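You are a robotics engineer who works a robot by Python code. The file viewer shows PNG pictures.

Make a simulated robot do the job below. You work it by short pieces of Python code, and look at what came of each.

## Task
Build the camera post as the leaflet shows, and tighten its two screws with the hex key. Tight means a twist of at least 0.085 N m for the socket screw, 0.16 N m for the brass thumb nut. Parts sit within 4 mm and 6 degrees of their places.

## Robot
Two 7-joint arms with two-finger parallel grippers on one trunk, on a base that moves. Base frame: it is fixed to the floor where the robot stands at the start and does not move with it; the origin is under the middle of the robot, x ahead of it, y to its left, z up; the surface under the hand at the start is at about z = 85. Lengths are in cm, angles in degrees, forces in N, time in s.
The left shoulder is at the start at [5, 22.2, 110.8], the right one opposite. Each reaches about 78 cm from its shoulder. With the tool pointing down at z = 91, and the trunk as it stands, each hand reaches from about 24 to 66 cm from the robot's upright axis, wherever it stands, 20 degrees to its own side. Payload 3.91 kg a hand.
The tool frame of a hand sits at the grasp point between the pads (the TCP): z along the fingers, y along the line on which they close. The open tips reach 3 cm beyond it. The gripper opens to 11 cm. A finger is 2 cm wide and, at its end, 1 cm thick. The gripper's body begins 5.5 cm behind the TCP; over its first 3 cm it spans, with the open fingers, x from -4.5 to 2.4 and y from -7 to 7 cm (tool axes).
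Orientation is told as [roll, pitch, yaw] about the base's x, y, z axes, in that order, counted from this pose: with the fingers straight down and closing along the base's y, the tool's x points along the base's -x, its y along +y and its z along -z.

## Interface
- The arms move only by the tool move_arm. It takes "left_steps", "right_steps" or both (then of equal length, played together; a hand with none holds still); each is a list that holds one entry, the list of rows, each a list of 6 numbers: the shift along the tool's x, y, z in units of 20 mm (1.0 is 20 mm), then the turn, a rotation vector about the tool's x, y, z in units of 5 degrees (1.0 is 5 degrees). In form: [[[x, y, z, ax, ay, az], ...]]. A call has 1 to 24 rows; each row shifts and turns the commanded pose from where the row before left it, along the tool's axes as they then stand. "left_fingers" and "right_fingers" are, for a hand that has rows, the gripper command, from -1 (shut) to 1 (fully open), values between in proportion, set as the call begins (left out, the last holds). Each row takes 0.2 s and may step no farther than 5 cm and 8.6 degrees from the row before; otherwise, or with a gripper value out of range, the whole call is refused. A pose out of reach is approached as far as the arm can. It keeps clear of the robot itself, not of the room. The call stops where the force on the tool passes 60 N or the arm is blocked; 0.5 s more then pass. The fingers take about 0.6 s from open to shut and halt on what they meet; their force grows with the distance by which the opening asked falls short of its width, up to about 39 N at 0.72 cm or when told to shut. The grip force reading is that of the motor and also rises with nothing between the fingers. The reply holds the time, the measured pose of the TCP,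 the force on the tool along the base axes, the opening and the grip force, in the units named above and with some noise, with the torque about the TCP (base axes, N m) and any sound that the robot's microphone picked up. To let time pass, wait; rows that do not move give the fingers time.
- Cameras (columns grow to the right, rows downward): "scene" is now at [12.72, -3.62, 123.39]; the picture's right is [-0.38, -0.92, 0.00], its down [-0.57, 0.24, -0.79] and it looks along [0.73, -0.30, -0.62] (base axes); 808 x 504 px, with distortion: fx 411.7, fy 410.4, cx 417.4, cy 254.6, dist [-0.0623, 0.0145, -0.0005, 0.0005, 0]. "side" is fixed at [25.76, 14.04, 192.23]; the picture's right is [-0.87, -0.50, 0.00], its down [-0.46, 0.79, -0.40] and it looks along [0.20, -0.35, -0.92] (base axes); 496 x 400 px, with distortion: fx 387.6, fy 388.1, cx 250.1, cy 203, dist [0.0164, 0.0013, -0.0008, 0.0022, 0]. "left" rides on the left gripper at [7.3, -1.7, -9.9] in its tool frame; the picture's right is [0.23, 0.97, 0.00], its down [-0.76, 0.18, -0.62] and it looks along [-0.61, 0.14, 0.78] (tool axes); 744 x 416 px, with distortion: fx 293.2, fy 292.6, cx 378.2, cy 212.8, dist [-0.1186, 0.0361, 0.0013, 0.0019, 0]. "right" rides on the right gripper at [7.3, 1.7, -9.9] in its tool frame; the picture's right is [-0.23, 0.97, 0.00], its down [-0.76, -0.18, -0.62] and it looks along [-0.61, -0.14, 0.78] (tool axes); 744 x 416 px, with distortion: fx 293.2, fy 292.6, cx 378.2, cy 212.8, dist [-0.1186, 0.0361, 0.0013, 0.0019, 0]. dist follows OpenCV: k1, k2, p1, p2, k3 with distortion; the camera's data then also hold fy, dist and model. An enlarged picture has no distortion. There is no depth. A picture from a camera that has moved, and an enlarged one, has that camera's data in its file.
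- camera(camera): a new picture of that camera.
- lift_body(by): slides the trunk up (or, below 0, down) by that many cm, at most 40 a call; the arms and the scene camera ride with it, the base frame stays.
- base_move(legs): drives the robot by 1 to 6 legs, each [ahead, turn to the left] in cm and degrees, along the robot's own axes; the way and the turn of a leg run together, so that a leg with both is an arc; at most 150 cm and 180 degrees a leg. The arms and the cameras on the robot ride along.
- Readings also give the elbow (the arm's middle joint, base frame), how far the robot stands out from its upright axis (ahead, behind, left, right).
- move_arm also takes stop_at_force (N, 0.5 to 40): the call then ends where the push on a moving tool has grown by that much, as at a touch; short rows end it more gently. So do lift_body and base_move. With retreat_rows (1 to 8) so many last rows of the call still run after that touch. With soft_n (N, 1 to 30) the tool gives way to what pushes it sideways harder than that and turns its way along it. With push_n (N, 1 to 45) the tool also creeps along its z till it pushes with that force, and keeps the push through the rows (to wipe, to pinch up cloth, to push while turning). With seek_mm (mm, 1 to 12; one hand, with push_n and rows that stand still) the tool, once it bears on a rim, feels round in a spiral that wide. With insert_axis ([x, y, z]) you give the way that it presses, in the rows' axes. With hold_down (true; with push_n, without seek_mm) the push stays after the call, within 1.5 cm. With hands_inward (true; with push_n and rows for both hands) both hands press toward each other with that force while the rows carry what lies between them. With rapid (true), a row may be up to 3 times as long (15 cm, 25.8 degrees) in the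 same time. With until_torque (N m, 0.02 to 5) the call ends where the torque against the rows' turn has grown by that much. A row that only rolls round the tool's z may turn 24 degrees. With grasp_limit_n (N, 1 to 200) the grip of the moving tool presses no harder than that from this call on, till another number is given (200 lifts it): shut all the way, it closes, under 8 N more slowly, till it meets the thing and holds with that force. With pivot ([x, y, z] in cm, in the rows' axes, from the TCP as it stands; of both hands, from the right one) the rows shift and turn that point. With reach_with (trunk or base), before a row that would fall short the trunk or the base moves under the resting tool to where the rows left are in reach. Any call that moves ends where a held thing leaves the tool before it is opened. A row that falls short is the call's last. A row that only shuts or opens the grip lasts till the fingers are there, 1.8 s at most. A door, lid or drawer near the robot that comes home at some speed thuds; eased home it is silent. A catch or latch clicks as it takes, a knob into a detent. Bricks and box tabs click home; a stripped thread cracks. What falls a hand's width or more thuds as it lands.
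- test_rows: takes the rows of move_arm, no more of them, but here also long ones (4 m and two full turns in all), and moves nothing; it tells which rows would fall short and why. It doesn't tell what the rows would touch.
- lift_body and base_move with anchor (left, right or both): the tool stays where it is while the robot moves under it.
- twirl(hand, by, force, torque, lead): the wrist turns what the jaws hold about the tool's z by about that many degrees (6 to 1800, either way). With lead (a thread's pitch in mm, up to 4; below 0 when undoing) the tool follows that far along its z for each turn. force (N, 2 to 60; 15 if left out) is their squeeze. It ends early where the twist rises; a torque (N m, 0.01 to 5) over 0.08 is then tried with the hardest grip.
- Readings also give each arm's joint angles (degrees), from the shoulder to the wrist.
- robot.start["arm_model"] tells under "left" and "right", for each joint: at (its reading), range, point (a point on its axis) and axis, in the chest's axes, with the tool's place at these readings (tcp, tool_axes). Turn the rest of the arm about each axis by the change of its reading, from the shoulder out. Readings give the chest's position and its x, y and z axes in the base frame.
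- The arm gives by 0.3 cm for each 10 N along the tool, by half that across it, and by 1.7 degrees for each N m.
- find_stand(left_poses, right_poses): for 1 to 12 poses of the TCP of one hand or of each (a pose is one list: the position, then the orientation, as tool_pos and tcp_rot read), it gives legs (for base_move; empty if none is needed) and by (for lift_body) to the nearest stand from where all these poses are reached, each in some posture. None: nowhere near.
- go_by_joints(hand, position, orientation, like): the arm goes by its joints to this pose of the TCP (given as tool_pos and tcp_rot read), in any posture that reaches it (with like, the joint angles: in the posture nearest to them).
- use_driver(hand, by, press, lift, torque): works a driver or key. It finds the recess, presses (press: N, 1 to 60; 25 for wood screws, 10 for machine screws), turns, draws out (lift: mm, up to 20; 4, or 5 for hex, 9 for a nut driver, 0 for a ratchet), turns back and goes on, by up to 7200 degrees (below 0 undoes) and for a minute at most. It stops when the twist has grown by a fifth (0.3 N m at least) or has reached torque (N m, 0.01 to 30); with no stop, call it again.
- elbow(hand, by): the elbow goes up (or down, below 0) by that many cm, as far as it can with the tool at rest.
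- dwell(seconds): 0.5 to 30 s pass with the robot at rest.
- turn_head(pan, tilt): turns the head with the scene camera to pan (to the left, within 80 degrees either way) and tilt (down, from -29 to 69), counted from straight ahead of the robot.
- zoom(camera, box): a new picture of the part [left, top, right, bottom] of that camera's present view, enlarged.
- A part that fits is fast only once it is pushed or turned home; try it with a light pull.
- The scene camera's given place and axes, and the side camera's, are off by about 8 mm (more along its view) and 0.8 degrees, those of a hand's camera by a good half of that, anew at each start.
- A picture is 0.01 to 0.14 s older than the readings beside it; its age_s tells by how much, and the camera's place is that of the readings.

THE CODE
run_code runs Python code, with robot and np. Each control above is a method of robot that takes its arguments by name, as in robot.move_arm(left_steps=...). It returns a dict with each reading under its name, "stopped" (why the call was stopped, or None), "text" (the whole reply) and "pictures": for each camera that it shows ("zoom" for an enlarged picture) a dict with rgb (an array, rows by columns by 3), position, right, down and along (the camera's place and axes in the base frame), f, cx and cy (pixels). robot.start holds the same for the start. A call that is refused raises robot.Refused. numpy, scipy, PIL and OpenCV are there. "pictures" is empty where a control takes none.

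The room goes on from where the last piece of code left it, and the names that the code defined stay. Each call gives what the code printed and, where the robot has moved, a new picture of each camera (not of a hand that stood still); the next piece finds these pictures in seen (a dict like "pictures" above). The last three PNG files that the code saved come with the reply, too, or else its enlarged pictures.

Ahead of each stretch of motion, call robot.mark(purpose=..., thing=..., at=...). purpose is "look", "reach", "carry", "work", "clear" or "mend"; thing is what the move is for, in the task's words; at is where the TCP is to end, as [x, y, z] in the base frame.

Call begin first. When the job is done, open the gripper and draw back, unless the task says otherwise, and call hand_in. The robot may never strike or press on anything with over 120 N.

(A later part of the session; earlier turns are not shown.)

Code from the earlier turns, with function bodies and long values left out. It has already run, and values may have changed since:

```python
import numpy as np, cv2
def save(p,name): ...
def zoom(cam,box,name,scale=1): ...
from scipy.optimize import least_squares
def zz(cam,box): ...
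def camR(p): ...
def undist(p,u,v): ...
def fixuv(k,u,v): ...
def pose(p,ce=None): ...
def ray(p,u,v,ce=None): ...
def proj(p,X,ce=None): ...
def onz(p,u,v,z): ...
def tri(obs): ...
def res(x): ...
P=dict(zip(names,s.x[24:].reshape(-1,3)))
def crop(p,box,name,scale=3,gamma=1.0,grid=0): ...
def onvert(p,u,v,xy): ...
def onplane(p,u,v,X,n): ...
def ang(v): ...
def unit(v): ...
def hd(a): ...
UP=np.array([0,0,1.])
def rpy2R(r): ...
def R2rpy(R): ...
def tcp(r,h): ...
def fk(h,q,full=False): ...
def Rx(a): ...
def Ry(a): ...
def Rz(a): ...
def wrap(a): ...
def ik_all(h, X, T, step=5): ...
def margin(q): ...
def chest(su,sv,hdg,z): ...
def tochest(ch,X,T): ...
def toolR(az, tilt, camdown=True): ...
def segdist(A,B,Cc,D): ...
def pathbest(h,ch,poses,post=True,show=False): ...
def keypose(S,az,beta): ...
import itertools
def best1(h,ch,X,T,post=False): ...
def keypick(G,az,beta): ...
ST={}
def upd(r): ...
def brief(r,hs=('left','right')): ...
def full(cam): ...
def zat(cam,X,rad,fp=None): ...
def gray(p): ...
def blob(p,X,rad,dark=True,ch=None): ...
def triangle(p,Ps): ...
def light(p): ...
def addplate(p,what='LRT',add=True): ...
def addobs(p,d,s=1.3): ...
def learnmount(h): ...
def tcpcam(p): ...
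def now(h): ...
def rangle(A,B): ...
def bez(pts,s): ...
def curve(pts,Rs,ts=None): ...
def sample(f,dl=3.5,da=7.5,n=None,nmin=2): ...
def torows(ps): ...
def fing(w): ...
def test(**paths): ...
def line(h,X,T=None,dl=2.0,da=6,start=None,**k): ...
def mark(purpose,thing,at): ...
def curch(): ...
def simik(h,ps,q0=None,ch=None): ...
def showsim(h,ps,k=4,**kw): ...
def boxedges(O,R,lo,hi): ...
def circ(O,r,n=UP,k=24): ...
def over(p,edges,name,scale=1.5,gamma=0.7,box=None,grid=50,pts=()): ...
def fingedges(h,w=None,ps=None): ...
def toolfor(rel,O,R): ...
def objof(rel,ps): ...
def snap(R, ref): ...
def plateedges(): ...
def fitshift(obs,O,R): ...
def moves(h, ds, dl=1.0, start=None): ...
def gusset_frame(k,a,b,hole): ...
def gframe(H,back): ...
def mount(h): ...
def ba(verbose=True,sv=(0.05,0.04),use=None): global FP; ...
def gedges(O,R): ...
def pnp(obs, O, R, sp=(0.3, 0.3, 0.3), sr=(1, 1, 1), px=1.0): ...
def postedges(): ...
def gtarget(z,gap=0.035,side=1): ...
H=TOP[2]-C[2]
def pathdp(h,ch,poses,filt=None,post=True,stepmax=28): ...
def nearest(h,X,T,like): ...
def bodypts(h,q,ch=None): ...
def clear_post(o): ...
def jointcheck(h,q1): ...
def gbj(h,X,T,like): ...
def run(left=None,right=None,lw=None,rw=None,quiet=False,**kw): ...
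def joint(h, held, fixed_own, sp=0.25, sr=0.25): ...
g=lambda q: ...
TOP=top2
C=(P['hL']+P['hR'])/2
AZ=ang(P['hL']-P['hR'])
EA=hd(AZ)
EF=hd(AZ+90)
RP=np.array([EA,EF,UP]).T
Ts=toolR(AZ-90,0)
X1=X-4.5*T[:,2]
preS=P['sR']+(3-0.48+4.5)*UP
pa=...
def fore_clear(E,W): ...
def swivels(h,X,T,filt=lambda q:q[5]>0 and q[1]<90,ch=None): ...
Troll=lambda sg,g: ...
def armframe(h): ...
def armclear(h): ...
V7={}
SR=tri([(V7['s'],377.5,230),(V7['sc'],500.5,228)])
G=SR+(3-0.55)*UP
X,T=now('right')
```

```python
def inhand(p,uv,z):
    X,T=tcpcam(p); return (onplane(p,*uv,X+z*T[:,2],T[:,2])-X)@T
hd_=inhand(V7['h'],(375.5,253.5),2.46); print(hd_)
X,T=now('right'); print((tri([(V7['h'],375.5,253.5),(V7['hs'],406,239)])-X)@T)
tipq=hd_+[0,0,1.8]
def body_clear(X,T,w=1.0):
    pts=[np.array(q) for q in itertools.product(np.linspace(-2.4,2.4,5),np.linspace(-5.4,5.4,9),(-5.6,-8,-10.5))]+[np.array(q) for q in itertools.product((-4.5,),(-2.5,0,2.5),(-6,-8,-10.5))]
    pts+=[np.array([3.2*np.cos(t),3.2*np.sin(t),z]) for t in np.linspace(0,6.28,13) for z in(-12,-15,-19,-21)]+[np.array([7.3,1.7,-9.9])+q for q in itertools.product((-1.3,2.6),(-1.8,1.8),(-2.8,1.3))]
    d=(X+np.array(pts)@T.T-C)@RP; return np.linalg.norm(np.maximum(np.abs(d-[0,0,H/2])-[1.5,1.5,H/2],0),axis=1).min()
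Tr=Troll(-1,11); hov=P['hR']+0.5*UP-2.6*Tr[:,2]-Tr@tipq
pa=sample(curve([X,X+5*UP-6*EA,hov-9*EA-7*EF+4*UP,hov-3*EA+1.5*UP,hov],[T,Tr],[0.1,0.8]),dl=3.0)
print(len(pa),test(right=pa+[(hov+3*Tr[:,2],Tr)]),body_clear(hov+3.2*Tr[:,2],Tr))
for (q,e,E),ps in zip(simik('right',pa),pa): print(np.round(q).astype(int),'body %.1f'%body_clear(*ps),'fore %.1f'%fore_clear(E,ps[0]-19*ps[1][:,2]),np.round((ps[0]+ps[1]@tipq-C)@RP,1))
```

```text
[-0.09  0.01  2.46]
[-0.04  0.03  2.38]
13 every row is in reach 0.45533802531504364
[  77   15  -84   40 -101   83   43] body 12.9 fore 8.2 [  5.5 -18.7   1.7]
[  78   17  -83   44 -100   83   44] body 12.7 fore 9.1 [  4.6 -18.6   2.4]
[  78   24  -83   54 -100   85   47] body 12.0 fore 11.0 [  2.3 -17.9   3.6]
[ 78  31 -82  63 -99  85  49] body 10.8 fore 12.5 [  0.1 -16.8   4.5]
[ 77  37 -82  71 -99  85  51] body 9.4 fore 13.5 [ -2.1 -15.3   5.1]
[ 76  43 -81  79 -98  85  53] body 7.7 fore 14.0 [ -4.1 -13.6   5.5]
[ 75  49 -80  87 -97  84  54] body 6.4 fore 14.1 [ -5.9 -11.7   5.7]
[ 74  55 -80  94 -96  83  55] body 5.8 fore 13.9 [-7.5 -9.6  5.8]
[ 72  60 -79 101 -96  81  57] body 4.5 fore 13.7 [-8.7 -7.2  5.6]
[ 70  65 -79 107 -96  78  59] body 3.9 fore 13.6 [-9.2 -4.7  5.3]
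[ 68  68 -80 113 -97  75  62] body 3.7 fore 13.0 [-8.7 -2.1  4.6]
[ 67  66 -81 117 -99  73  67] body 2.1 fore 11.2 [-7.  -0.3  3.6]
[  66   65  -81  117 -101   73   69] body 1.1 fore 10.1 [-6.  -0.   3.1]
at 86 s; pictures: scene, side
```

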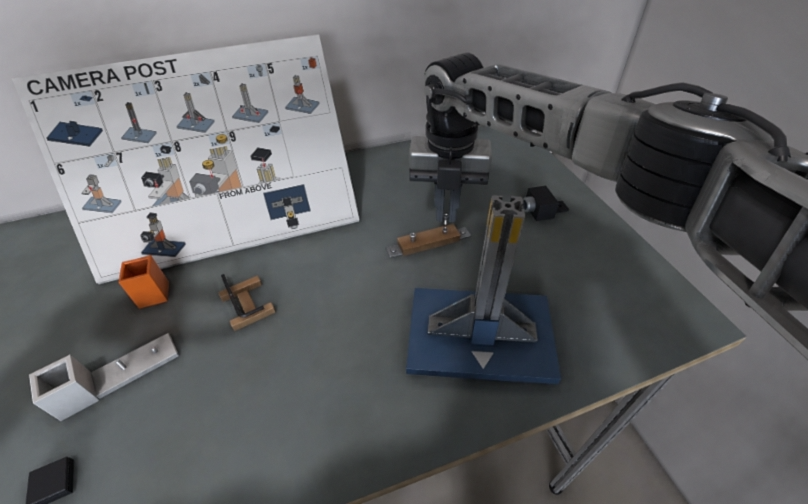

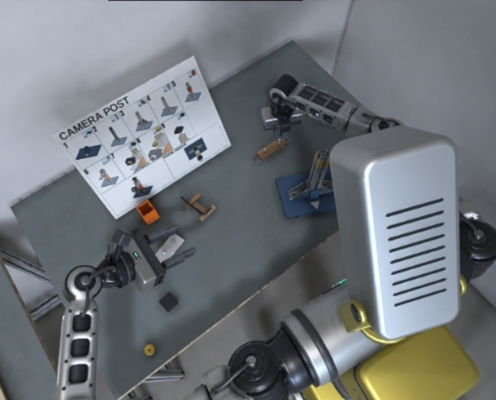

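```python
hov=P['hR']+0.5*UP-1.9*Tr[:,2]-Tr@tipq
pa=sample(curve([X,X+5*UP-6*EA,hov-9*EA-7*EF+4*UP,hov-3*EA+2*UP,hov],[T,Tr],[0.1,0.8]),dl=2.8)
r=run(right=pa); armclear('right')
X,T=now('right'); tip=X+T@tipq; print((tip-P['hR'])@RP)
def screwedges(X,T,hq): return circ(X+T@hq,.5,T[:,2])+circ(X+T@(hq+[0,0,1.6]),.3,T[:,2])+circ(X+T@(hq+[0,0,1.8]),.21,T[:,2])
E=screwedges(X,T,hd_)+circ(P['hR']+.5*UP,.37)
V7['a']=zat('right',[tip,P['hR']],1.5); over(V7['a'],E,'a.png',2,0.5,(150,0,600,417),20)
V7['b']=zat('scene',[tip,P['hR']],1.5); over(V7['b'],E+fingedges('right'),'b.png',2.5,0.5,(220,80,580,420),20)
```

```text
t 89.0 stopped None
  right [30.37, -42.52, 92.99] [-11.1, 0.1, 131.7] F [0.1, -0.3, -0.2] M [-0.02, 0.0, -0.01] open 0.9 25.9 q [64.5, 63.9, -80.2, 115.5, -101.7, 72.6, 68.3]
   ["right joints allow a turn about the tool's z of: [100.0, -240.0]"]
   actual-cmd [0.1  0.03 0.05] [-0.09  0.14 -0.01]
  elbow [  0.25 -53.33 115.65] forearm axis to post 9.7
[-0.25 -0.14  2.35]
at 89 s; pictures: scene, right, side, a.png, b.png
```

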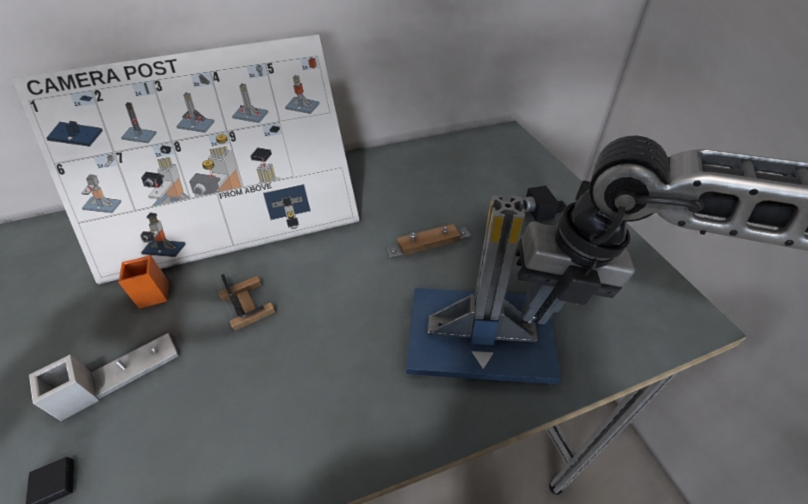

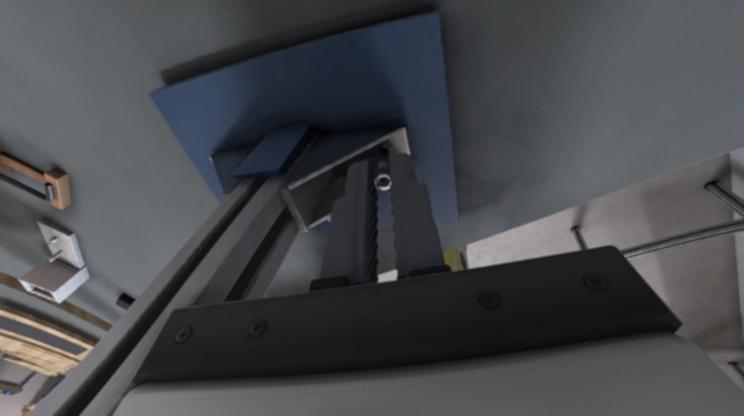

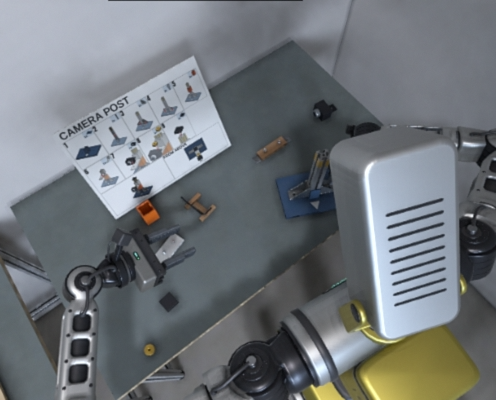

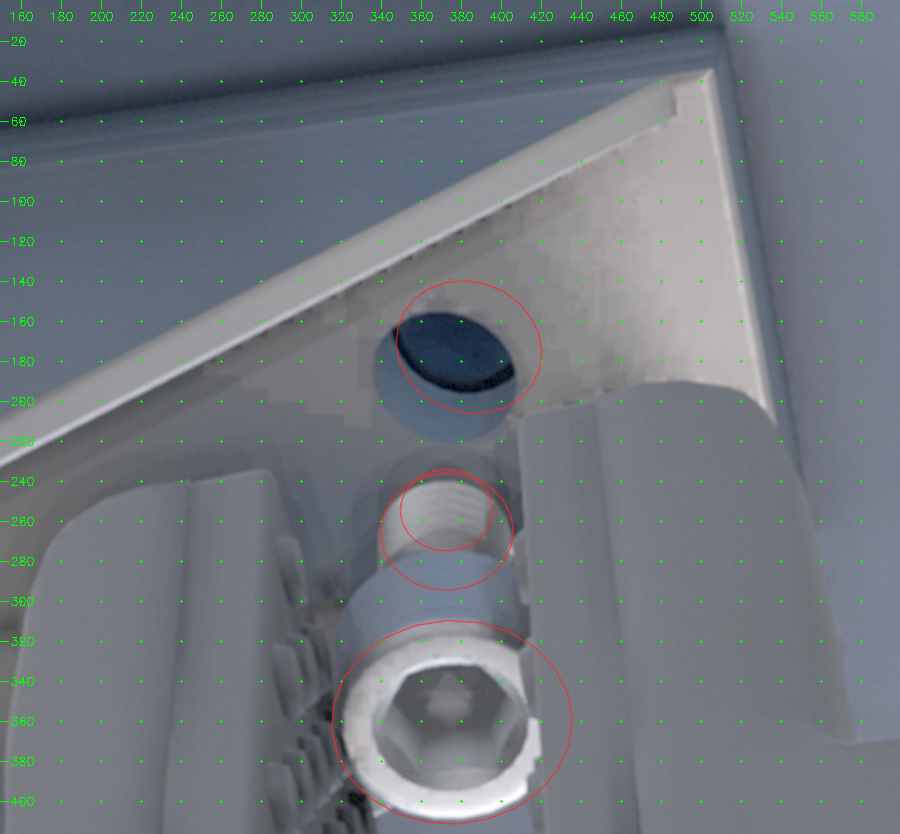

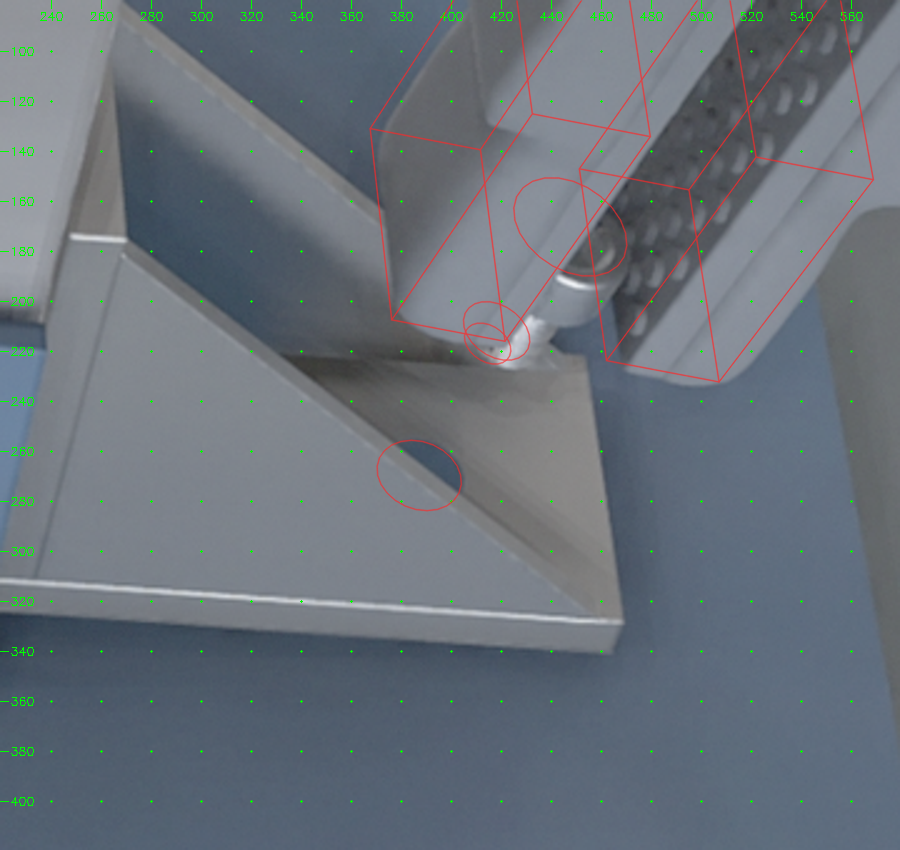

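```python
crop(V7['b'],(370,160,530,290),'a.png',6,0.6,10)
hd_=np.array([-0.07,0.01,2.43]); hd_=inhand(V7['a'],(375,361),2.43); tipq=hd_+[0,0,1.8]; print(hd_)
Xt,Tt=joint('right',[(V7['b'],tipq,(420.5,218.5)),(V7['b'],(-0.96,0.51,3.02),(470,227))],[(V7['a'],P['hR']+0.5*UP,(372,187.5))],sr=0.15)
tip=Xt+Tt@tipq; print('tip',(tip-P['hR'])@RP)
over(V7['b'],screwedges(Xt,Tt,hd_)+fingedges('right',ps=(Xt,Tt)),'b.png',6,0.6,(370,160,530,290),10)
```

```text
[-0.06  0.01  2.43]
tool error [-0.14 -0.04 -0.16] [-0.05 -0.08 -0.  ] res [-0.9 -0.3 -1.1 -0.6 -1.8 -0.4]
tip [-0.4  -0.21  2.22]
at 89 s; pictures: a.png, b.png
```

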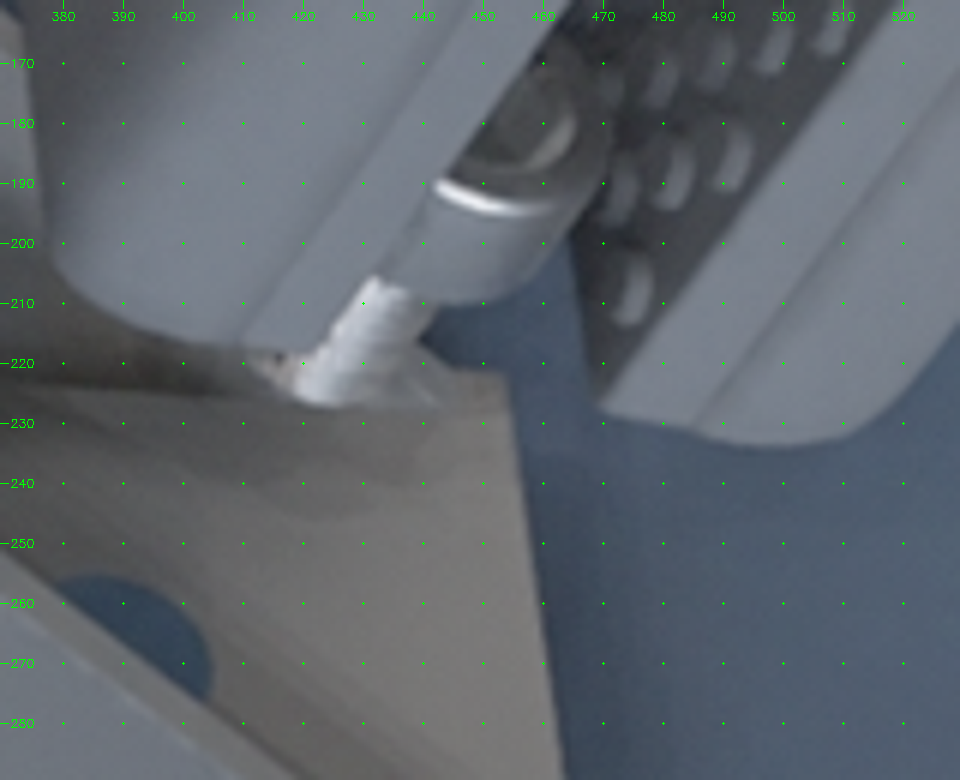

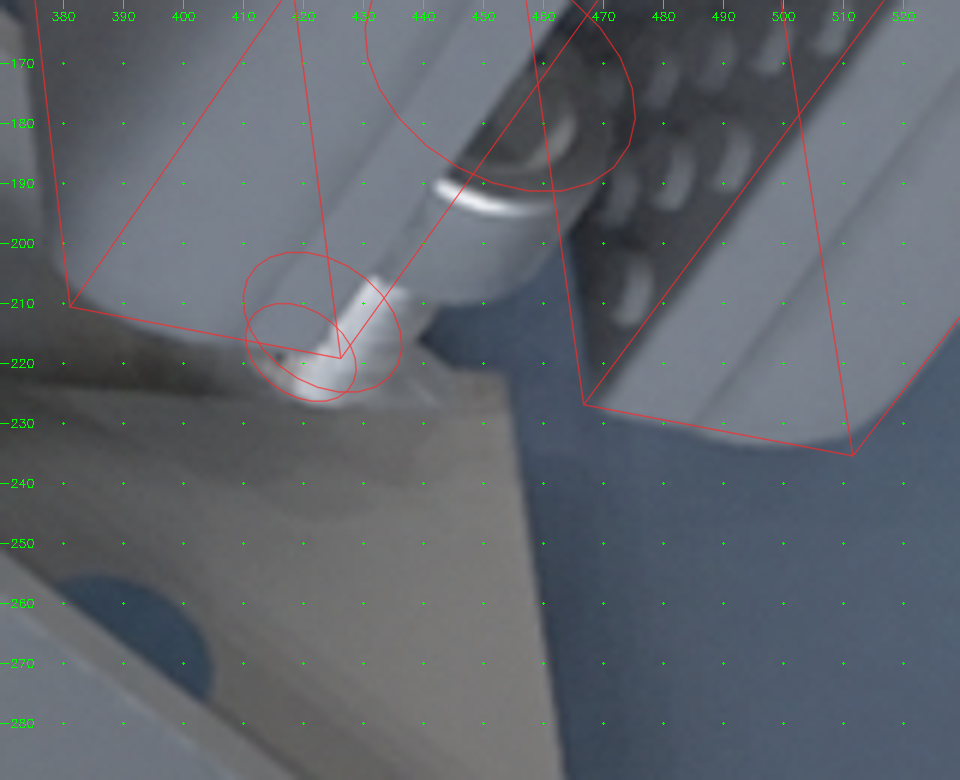

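```python
def feed(hole,tip,T,stop=3,depth=-0.35):
    z=T[:,2]; ax=lambda h:hole+0.25*UP+z*((h-0.25)/z[2])
    d1=ax(tip[2]-hole[2]-0.35)-tip; d2=ax(0.8)-ax(tip[2]-hole[2]-0.35); d3=ax(depth)-ax(0.8)
    X,Tn=now('right'); a=moves('right',[d1,d2],dl=0.45); b=moves('right',[d3],dl=0.15,start=a[-1])
    return run(right=a+b[1:],stop_at_force=stop)
X0,T0=now('right')
r=feed(P['hR'],tip,Tt)
X,T=now('right'); print('tip now',(tip+X-X0-P['hR'])@RP)
V7['a']=zat('right',[P['hR']+UP],1.5); over(V7['a'],[],'a.png',2,0.5,(150,0,600,417),20)
V7['b']=zat('scene',[P['hR']+UP],1.5); over(V7['b'],circ(P['hR']+.5*UP,.37),'b.png',3,0.5,(250,100,560,400),20)
```

```text
t 91.8 stopped stopped in row 11 (right hand): the force on the tool changed by as much as was asked; the commanded pose now lies on the row's line, as far along as the tool got
  right [30.49, -42.02, 90.65] [-11.1, 0.1, 131.8] F [1.6, 1.3, -1.0] M [-0.01, -0.03, -0.04] open 0.86 25.1 q [62.0, 62.3, -81.4, 114.0, -104.6, 70.0, 68.8]
   ["right joints allow a turn about the tool's z of: [100.0, -240.0]", "stopped in row 11 (right hand): the force on the tool changed by as much as was asked; the commanded pose now lies on the row's line, as far along as the tool got"]
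tip now [-0.01 -0.05 -0.13]
at 92 s; pictures: scene, right, side, a.png, b.png
```

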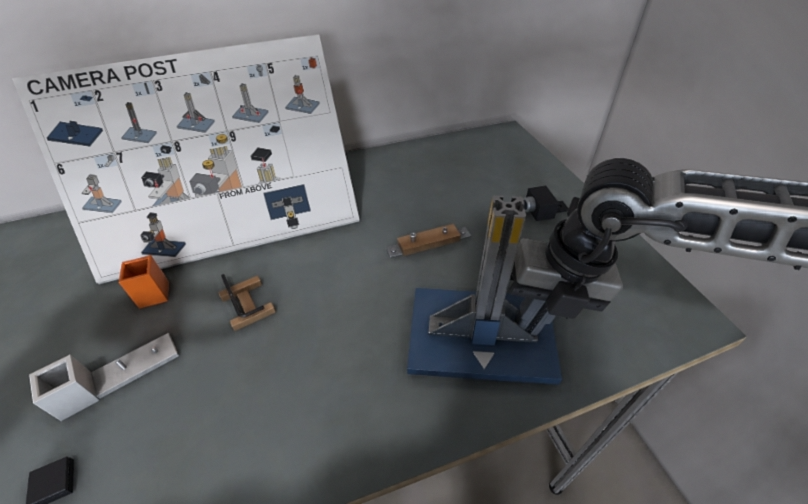

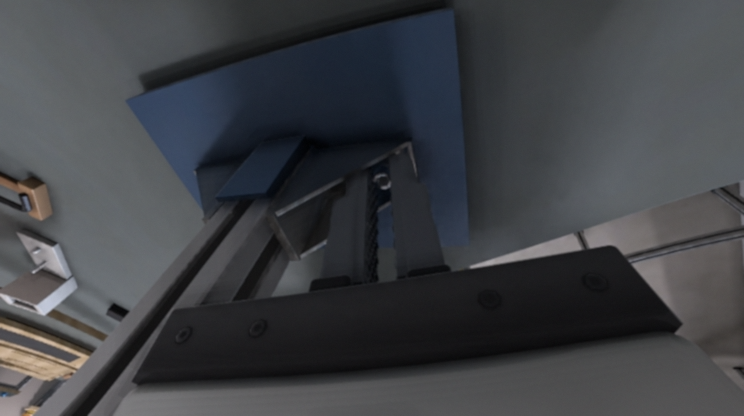

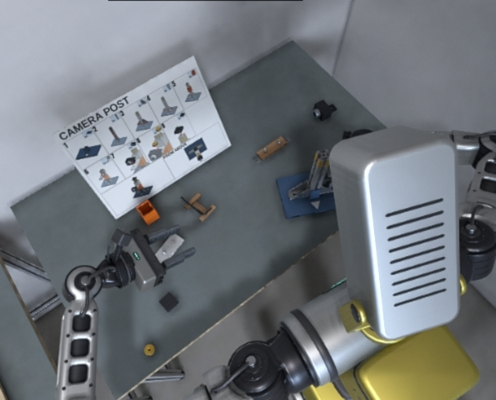

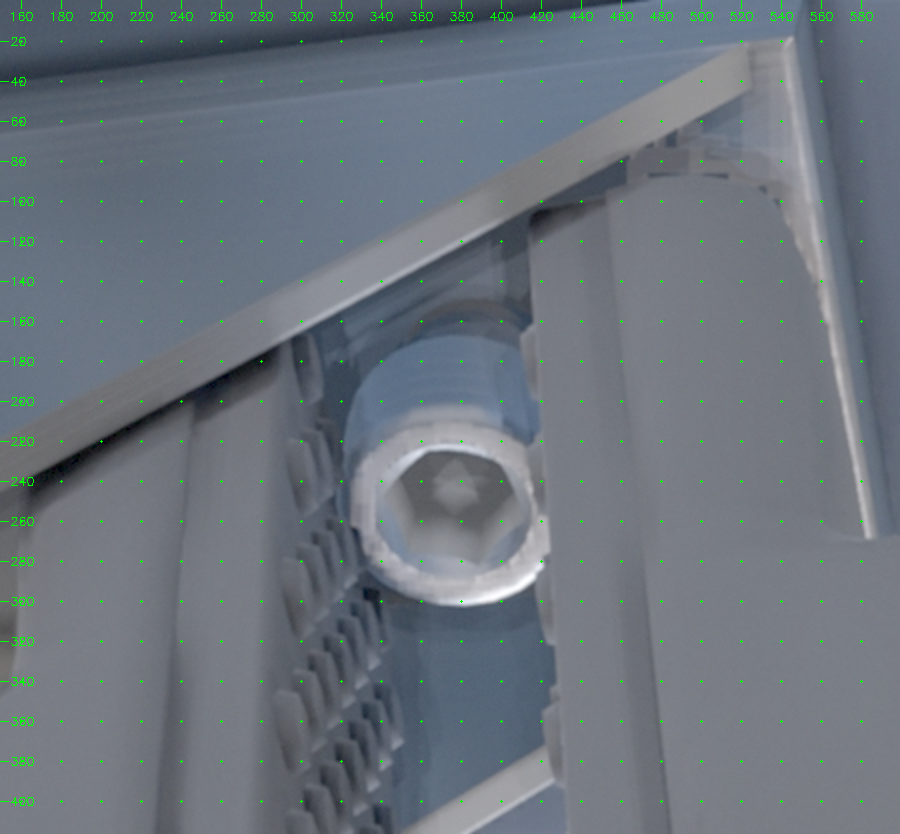

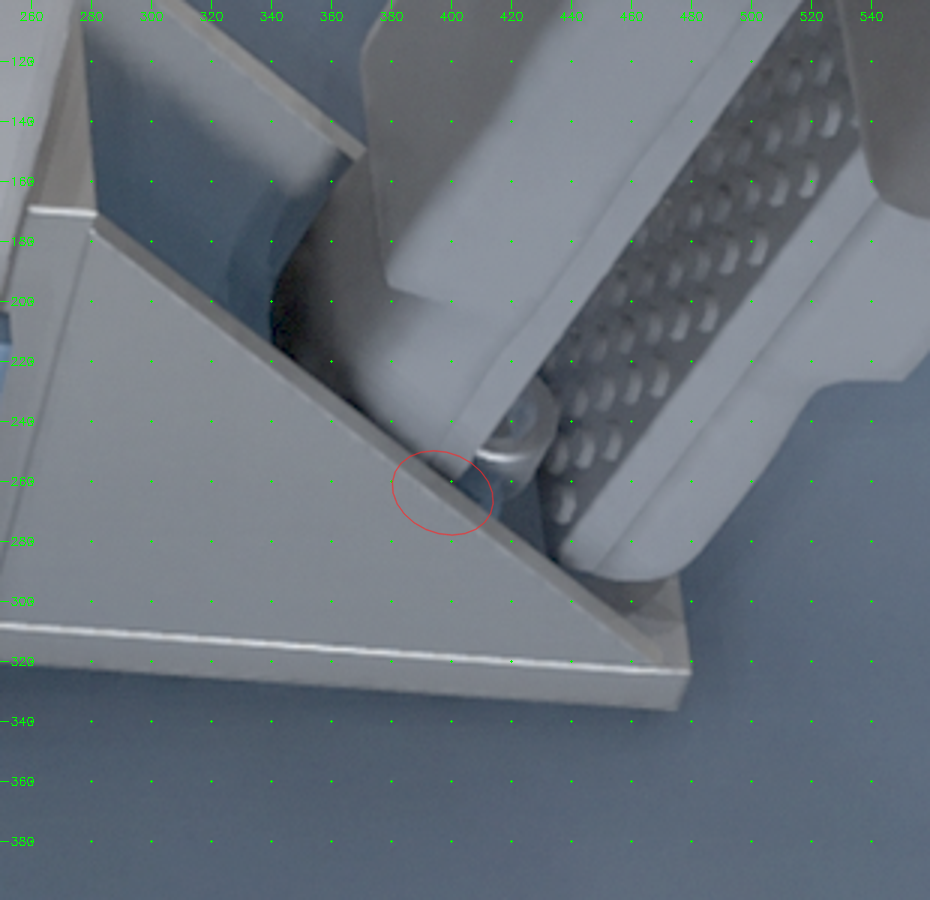

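```python
X,T=now('right'); mark('clear','socket screw',X-3.5*T[:,2])
r=run(right=[[0]*6]*3,rw=2.0,quiet=True)
r=run(right=moves('right',[-3.5*T[:,2]-0.3*EA],dl=1.2))
V7['a']=zat('right',[P['hR']+UP],1.5); over(V7['a'],[],'a.png',2,0.5,(150,0,600,417),20)
V7['b']=zat('scene',[P['hR']+UP,P['hL'],P['tT']],1.5); over(V7['b'],circ(P['hR']+.5*UP,.37)+circ(P['hL']+.5*UP,.37),'b.png',1.6,0.5,pts=[P['tL'],P['tR'],P['tT']])
V7['c']=zat('left',[P['hR']+UP,P['hL'],P['tT']],1.5); over(V7['c'],circ(P['hR']+.5*UP,.37)+circ(P['hL']+.5*UP,.37),'c.png',1.6,0.5,pts=[P['tL'],P['tR'],P['tT']])
```

```text
t 93.8 stopped None
  right [29.44, -42.62, 94.02] [-11.2, 0.3, 131.8] F [-0.7, -0.2, 0.3] M [0.0, -0.02, -0.01] open 1.95 0.0 q [64.7, 65.9, -78.8, 117.5, -100.5, 73.7, 67.9]
   ["right joints allow a turn about the tool's z of: [100.0, -240.0]"]
   actual-cmd [-0.14  0.19 -0.02] [-0.   -0.05 -0.09]
at 94 s; pictures: scene, right, side, a.png, b.png, c.png
```

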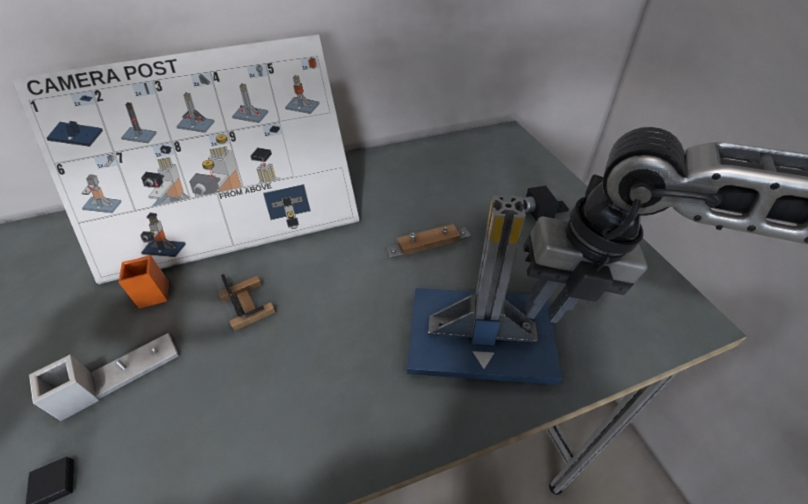

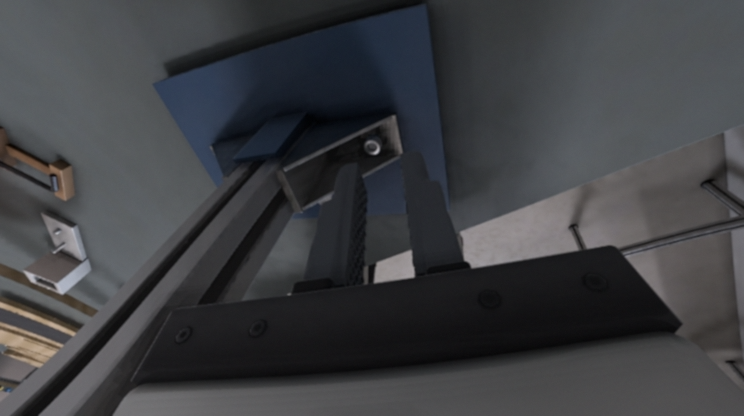

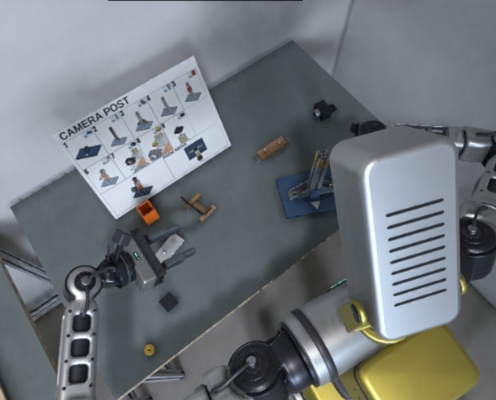

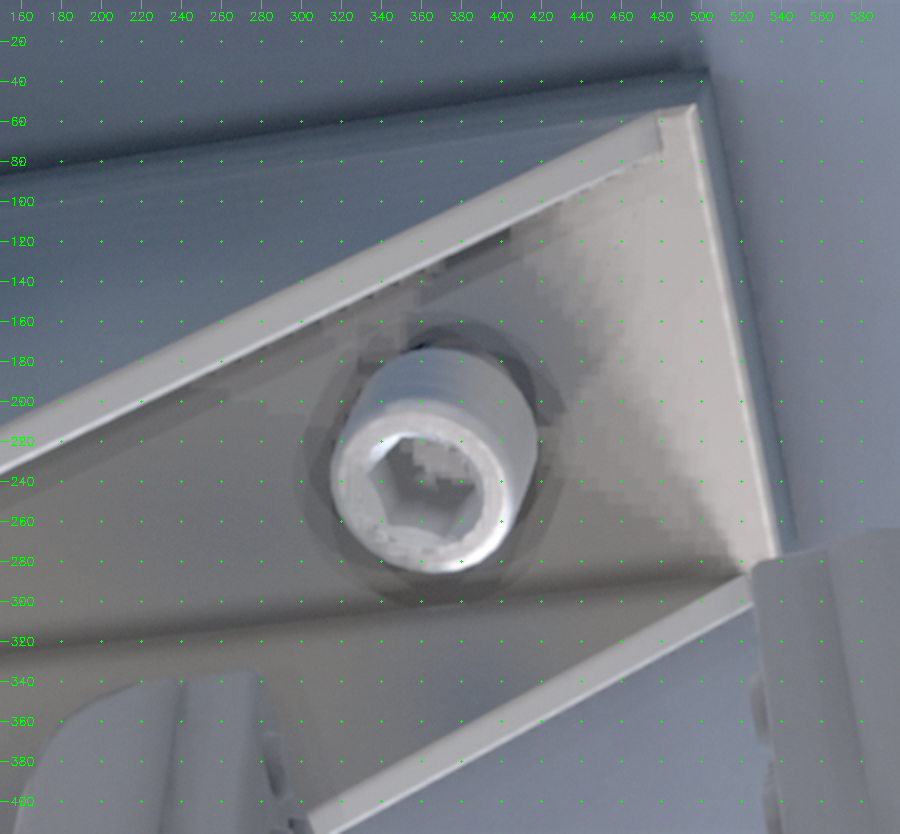

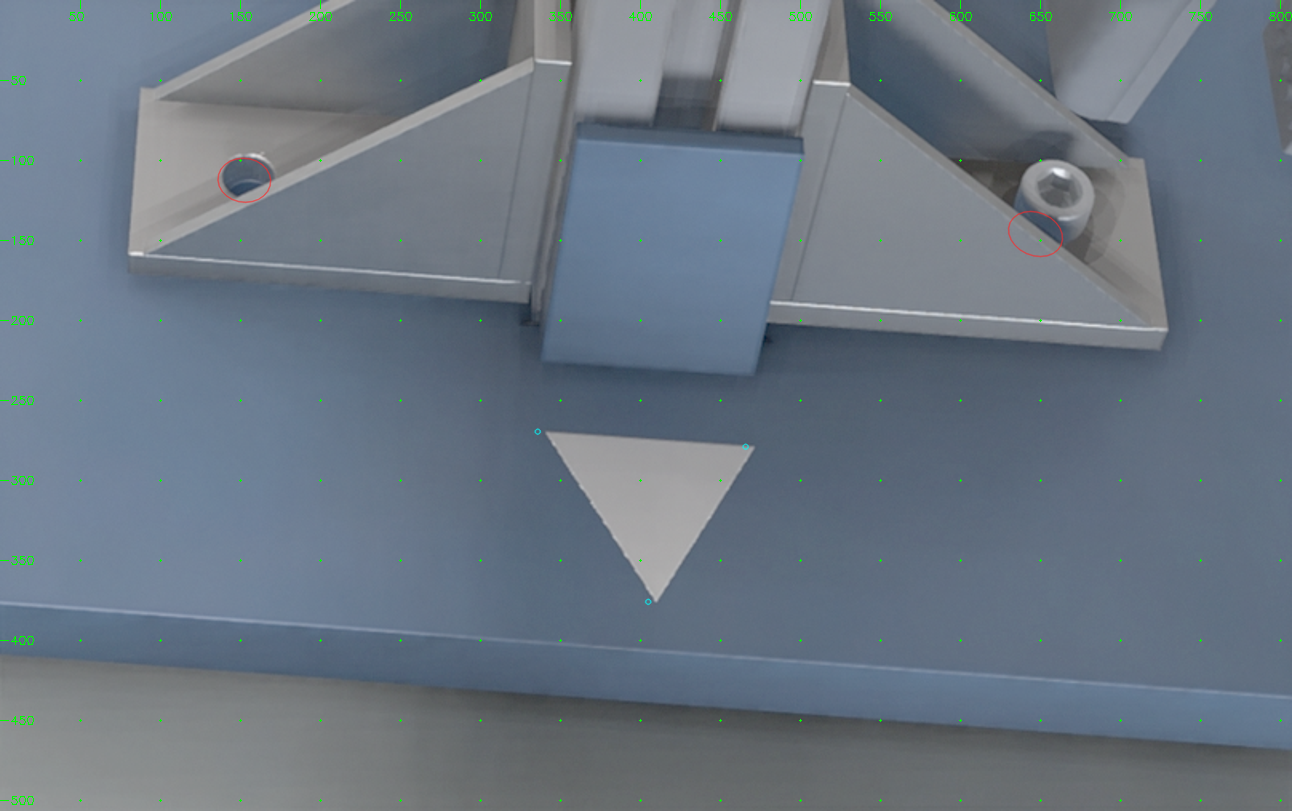

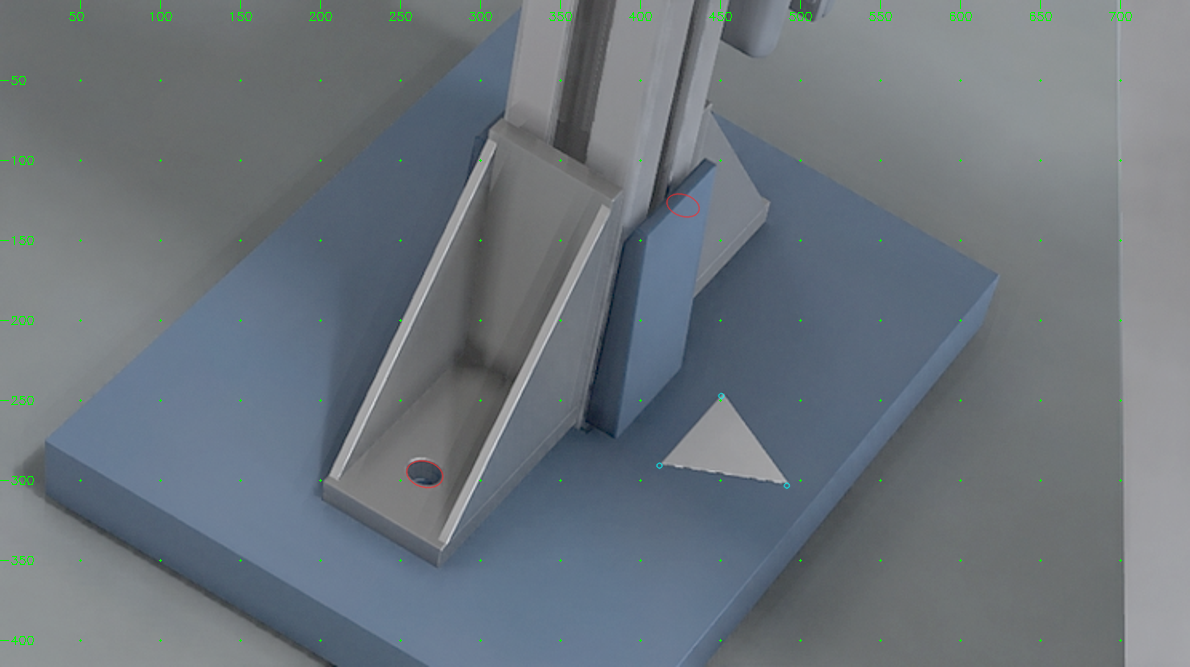

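```python
PL={n:(P[n]-C)@RP for n in('tT','tL','tR','bFL','bFR','bNR','bNL','hL','hR')}; print(PL)
def edgefit(p,A,B,n=12,w=8):
    g=cv2.GaussianBlur(gray(p),(0,0),1.0); out=[]; Hh,Ww=g.shape
    from scipy.ndimage import map_coordinates
    for t in np.linspace(0,1,n):
        W=A+t*(B-A); u=proj(p,W); d=unit(proj(p,W+0.01*(B-A))-u); nn=np.array([-d[1],d[0]]); s=np.arange(-w,w+.01,.25)
        if not(w+2<u[0]<Ww-w-2 and w+2<u[1]<Hh-w-2): continue
        v=np.mean([map_coordinates(g,[u[1]+s*nn[1]+k*d[1],u[0]+s*nn[0]+k*d[0]],order=1) for k in range(-3,4)],0); dv=np.abs(np.gradient(v)); i=np.argmax(dv)
        out.append((W,u+s[i]*nn,nn,dv[i]))
    return out
def setplate(Cn,az):
    global C,AZ,EA,EF,RP,HL,HR,TOP
    TOP=TOP+(Cn-C); C=Cn; AZ=az; EA=hd(AZ); EF=hd(AZ+90); RP=np.array([EA,EF,UP]).T; HL=C+5.5*EA; HR=C-5.5*EA
def updplate(cam='scene',edges=('F','L','R'),show=None):
    W=lambda n:C+RP@PL[n]
    p=zat(cam,[W('tT'),W('tL'),W('tR')],1.0); uv=triangle(p,[W('tT'),W('tL'),W('tR')])
    p2=zat(cam,[W(n) for n in('bFL','bFR','bNR','bNL')],1.0); eo=[]
    for e in edges:
        a,b=dict(F=('bFL','bFR'),L=('bFL','bNL'),R=('bFR','bNR'))[e]; A,B=W(a),W(b); eo+=[((w-C)@RP,u,nn) for w,u,nn,s in edgefit(p2,A+.06*(B-A),B+.06*(A-B))]
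    def f(x):
        R=Rz(np.radians(AZ+x[2])); c=C+RP@[x[0],x[1],0]
        return np.r_[np.concatenate([(proj(p,c+R@PL[n])-u)/0.5 for n,u in zip(('tT','tL','tR'),uv)]),[(proj(p2,c+R@q)-u)@nn/1.5 for q,u,nn in eo]]
    s=least_squares(f,np.zeros(3),loss='cauchy'); print('plate shift',s.x,'tri res',s.fun[:6]*.5,'edge med',np.median(np.abs(s.fun[6:]))*1.5 if eo else None)
    setplate(C+RP@[s.x[0],s.x[1],0],AZ+s.x[2])
updplate()
h=tri([(V7['a'],362,243),(V7['b'],661,118)]); print('head R',(h-HR)@RP)
SL=P['sL']+(SR-P['sR'])*[0.7,0.7,0.7]
Ts=toolR(AZ-90,0); preS=SL+(3-0.55+4.5)*UP
X,T=now('right')
pa=sample(curve([X,X-4*EA+3*UP-4*EF,X-5*EA-16*EF+6*UP,preS+4*UP-5*EA-2*EF,preS],[T,Ts],[0.1,0.8]),dl=3.2)
print(len(pa),test(right=pa+[(preS-4.5*UP,Ts)]))
for (q,e,E),ps in zip(simik('right',pa+[(preS-4.5*UP,Ts)]),pa+[(preS-4.5*UP,Ts)]): print(np.round(q).astype(int),'body %.1f'%body_clear(*ps),'fore %.1f'%fore_clear(E,ps[0]-19*ps[1][:,2]),'elbow %.0f'%E[2],np.round((ps[0]-C)@RP,1))
```

```text
{'tT': array([-0.01,  5.8 ,  0.02]), 'tL': array([1.39, 3.39, 0.01]), 'tR': array([-1.39,  3.39,  0.01]), 'bFL': array([ 9.43, -6.48,  0.  ]), 'bFR': array([-9.48, -6.49,  0.01]), 'bNR': array([-9.48,  6.53,  0.  ]), 'bNL': array([9.48, 6.53, 0.01]), 'hL': array([ 5.5,  0. , -0. ]), 'hR': array([-5.5,  0. ,  0. ])}
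plate shift [-0.11  0.01  0.07] tri res [ 0.69 -0.33 -0.1  -0.06 -0.29 -0.04] edge med 0.7271395276861321
head R [0.06 0.03 1.66]
13 every row is in reach
[  65   66  -79  118 -101   74   68] body 1.5 fore 10.6 elbow 116 [-7.2  0.1  7.6]
[ 66  67 -78 116 -99  74  66] body 2.2 fore 11.6 elbow 116 [-7.9 -0.8  8.2]
[ 68  66 -77 111 -96  77  61] body 3.2 fore 13.0 elbow 117 [-9.  -3.3  9.4]
[ 70  62 -77 104 -95  81  58] body 3.9 fore 14.0 elbow 117 [-9.2 -6.2 10.5]
[ 73  57 -76  97 -95  84  55] body 5.6 fore 14.8 elbow 117 [-8.4 -9.  11.2]
[ 75  51 -77  89 -96  86  54] body 6.4 fore 15.3 elbow 117 [ -6.8 -11.5  11.7]
[ 77  45 -78  81 -97  88  53] body 7.6 fore 15.2 elbow 117 [ -4.5 -13.5  11.8]
[ 78  38 -78  74 -99  89  52] body 9.0 fore 14.4 elbow 117 [ -1.9 -15.   11.7]
[  79   31  -79   66 -100   89   51] body 10.1 fore 13.1 elbow 117 [  1.  -16.1  11.4]
[  79   24  -80   58 -101   89   51] body 10.7 fore 11.6 elbow 117 [  3.9 -16.7  10.8]
[  80   18  -81   51 -101   88   50] body 11.3 fore 10.1 elbow 117 [  6.8 -17.   10. ]
[  79   12  -81   45 -102   87   49] body 12.1 fore 8.5 elbow 116 [  9.6 -16.8   8.9]
[  78   10  -82   42 -102   86   50] body 12.4 fore 7.8 elbow 116 [ 10.7 -16.4   8.1]
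[  75    7  -83   37 -103   81   47] body 12.4 fore 4.8 elbow 114 [ 10.7 -16.4   3.6]
at 94 s; pictures: scene, side, 359_zoom.png, 361_zoom.png
```

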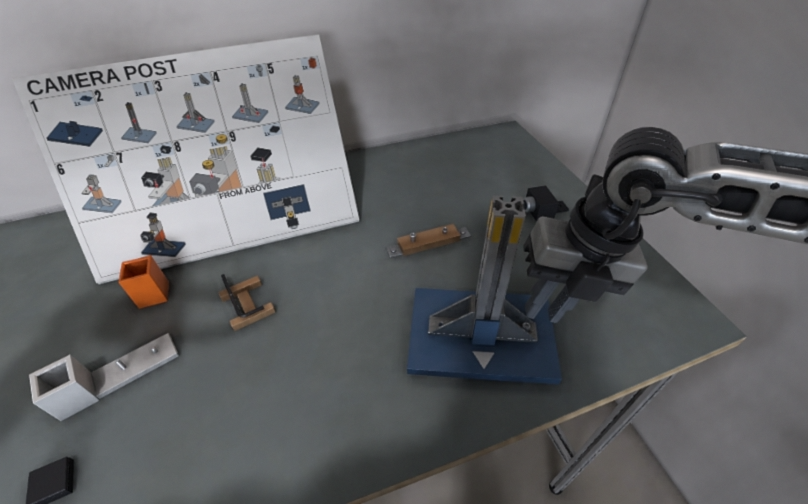

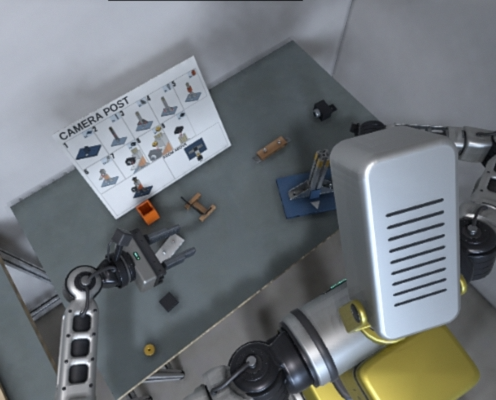

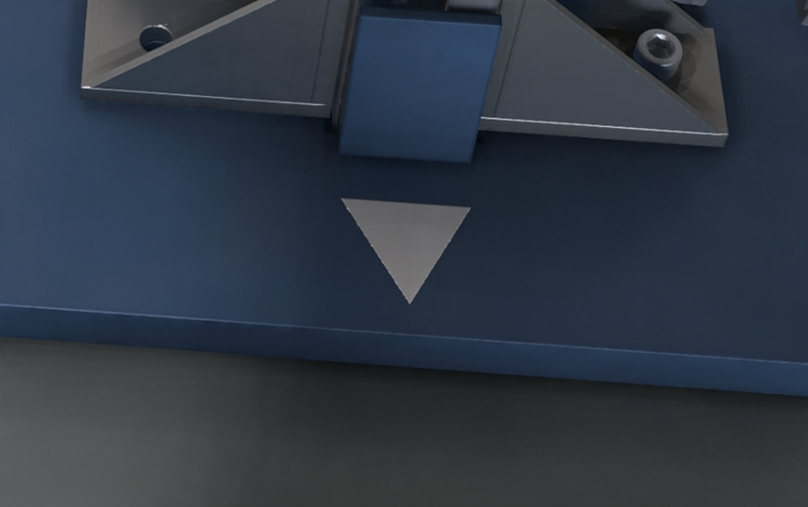

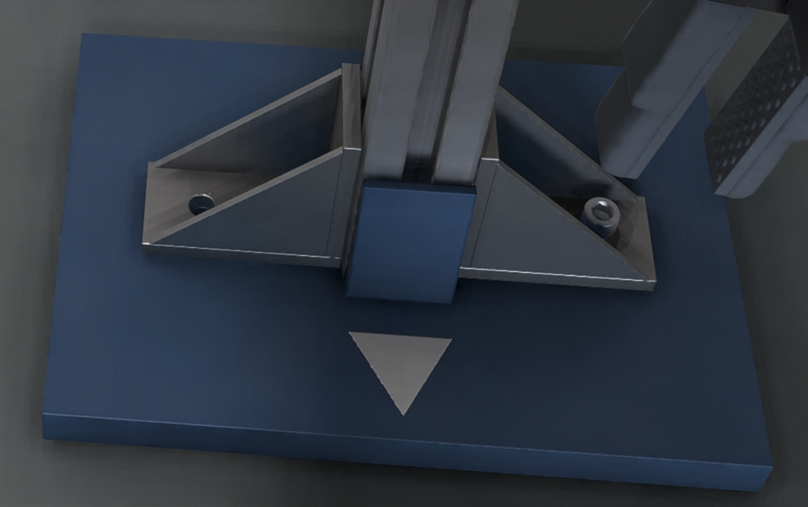

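```python
mark('reach','socket screw',preS-4.5*UP)
r=upd(robot.elbow(hand='right',by=13)); brief(r,['right']); armclear('right')
X,T=now('right')
pa=sample(curve([X,X-4*EA+3*UP-4*EF,X-5*EA-16*EF+6*UP,preS+4*UP-5*EA-2*EF,preS],[T,Ts],[0.1,0.8]),dl=3.2)
print(test(right=pa+[(preS-4.5*UP,Ts)]))
r=run(right=pa,rw=2.4); armclear('right')
V7['s']=zat('right',[SL],1.5); over(V7['s'],circ(SL,.5),'a.png',2.5,0.7,(200,50,550,370),20)
V7['sc']=zat('scene',[SL],1.5); over(V7['sc'],circ(SL,.5)+fingedges('right'),'b.png',2,0.7,(220,0,600,380),20)
```

```text
t 95.8 stopped None
  right [29.44, -42.65, 94.03] [-11.1, 0.2, 131.8] F [0.0, 0.1, -0.1] M [0.01, 0.01, -0.01] open 1.95 0.1 q [117.9, 54.8, -144.0, 117.4, -84.5, 45.4, 69.3]
  elbow [  4.11 -53.08 128.81] forearm axis to post 10.8
every row is in reach
t 98.6 stopped None
  right [53.94, -43.1, 94.58] [-0.2, -0.2, 131.8] F [-0.4, -0.5, 0.4] M [0.02, -0.01, -0.04] open 2.37 0.0 q [90.3, 7.7, -115.1, 41.0, -70.0, 74.1, 47.8]
   ["right joints allow a turn about the tool's z of: [130.0, -220.0]"]
   actual-cmd [-0.1   0.07 -0.01] [ 0.34 -0.29 -0.35]
  elbow [ 26.27 -41.18 120.87] forearm axis to post 10.7
at 99 s; pictures: scene, right, side, a.png, b.png
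```

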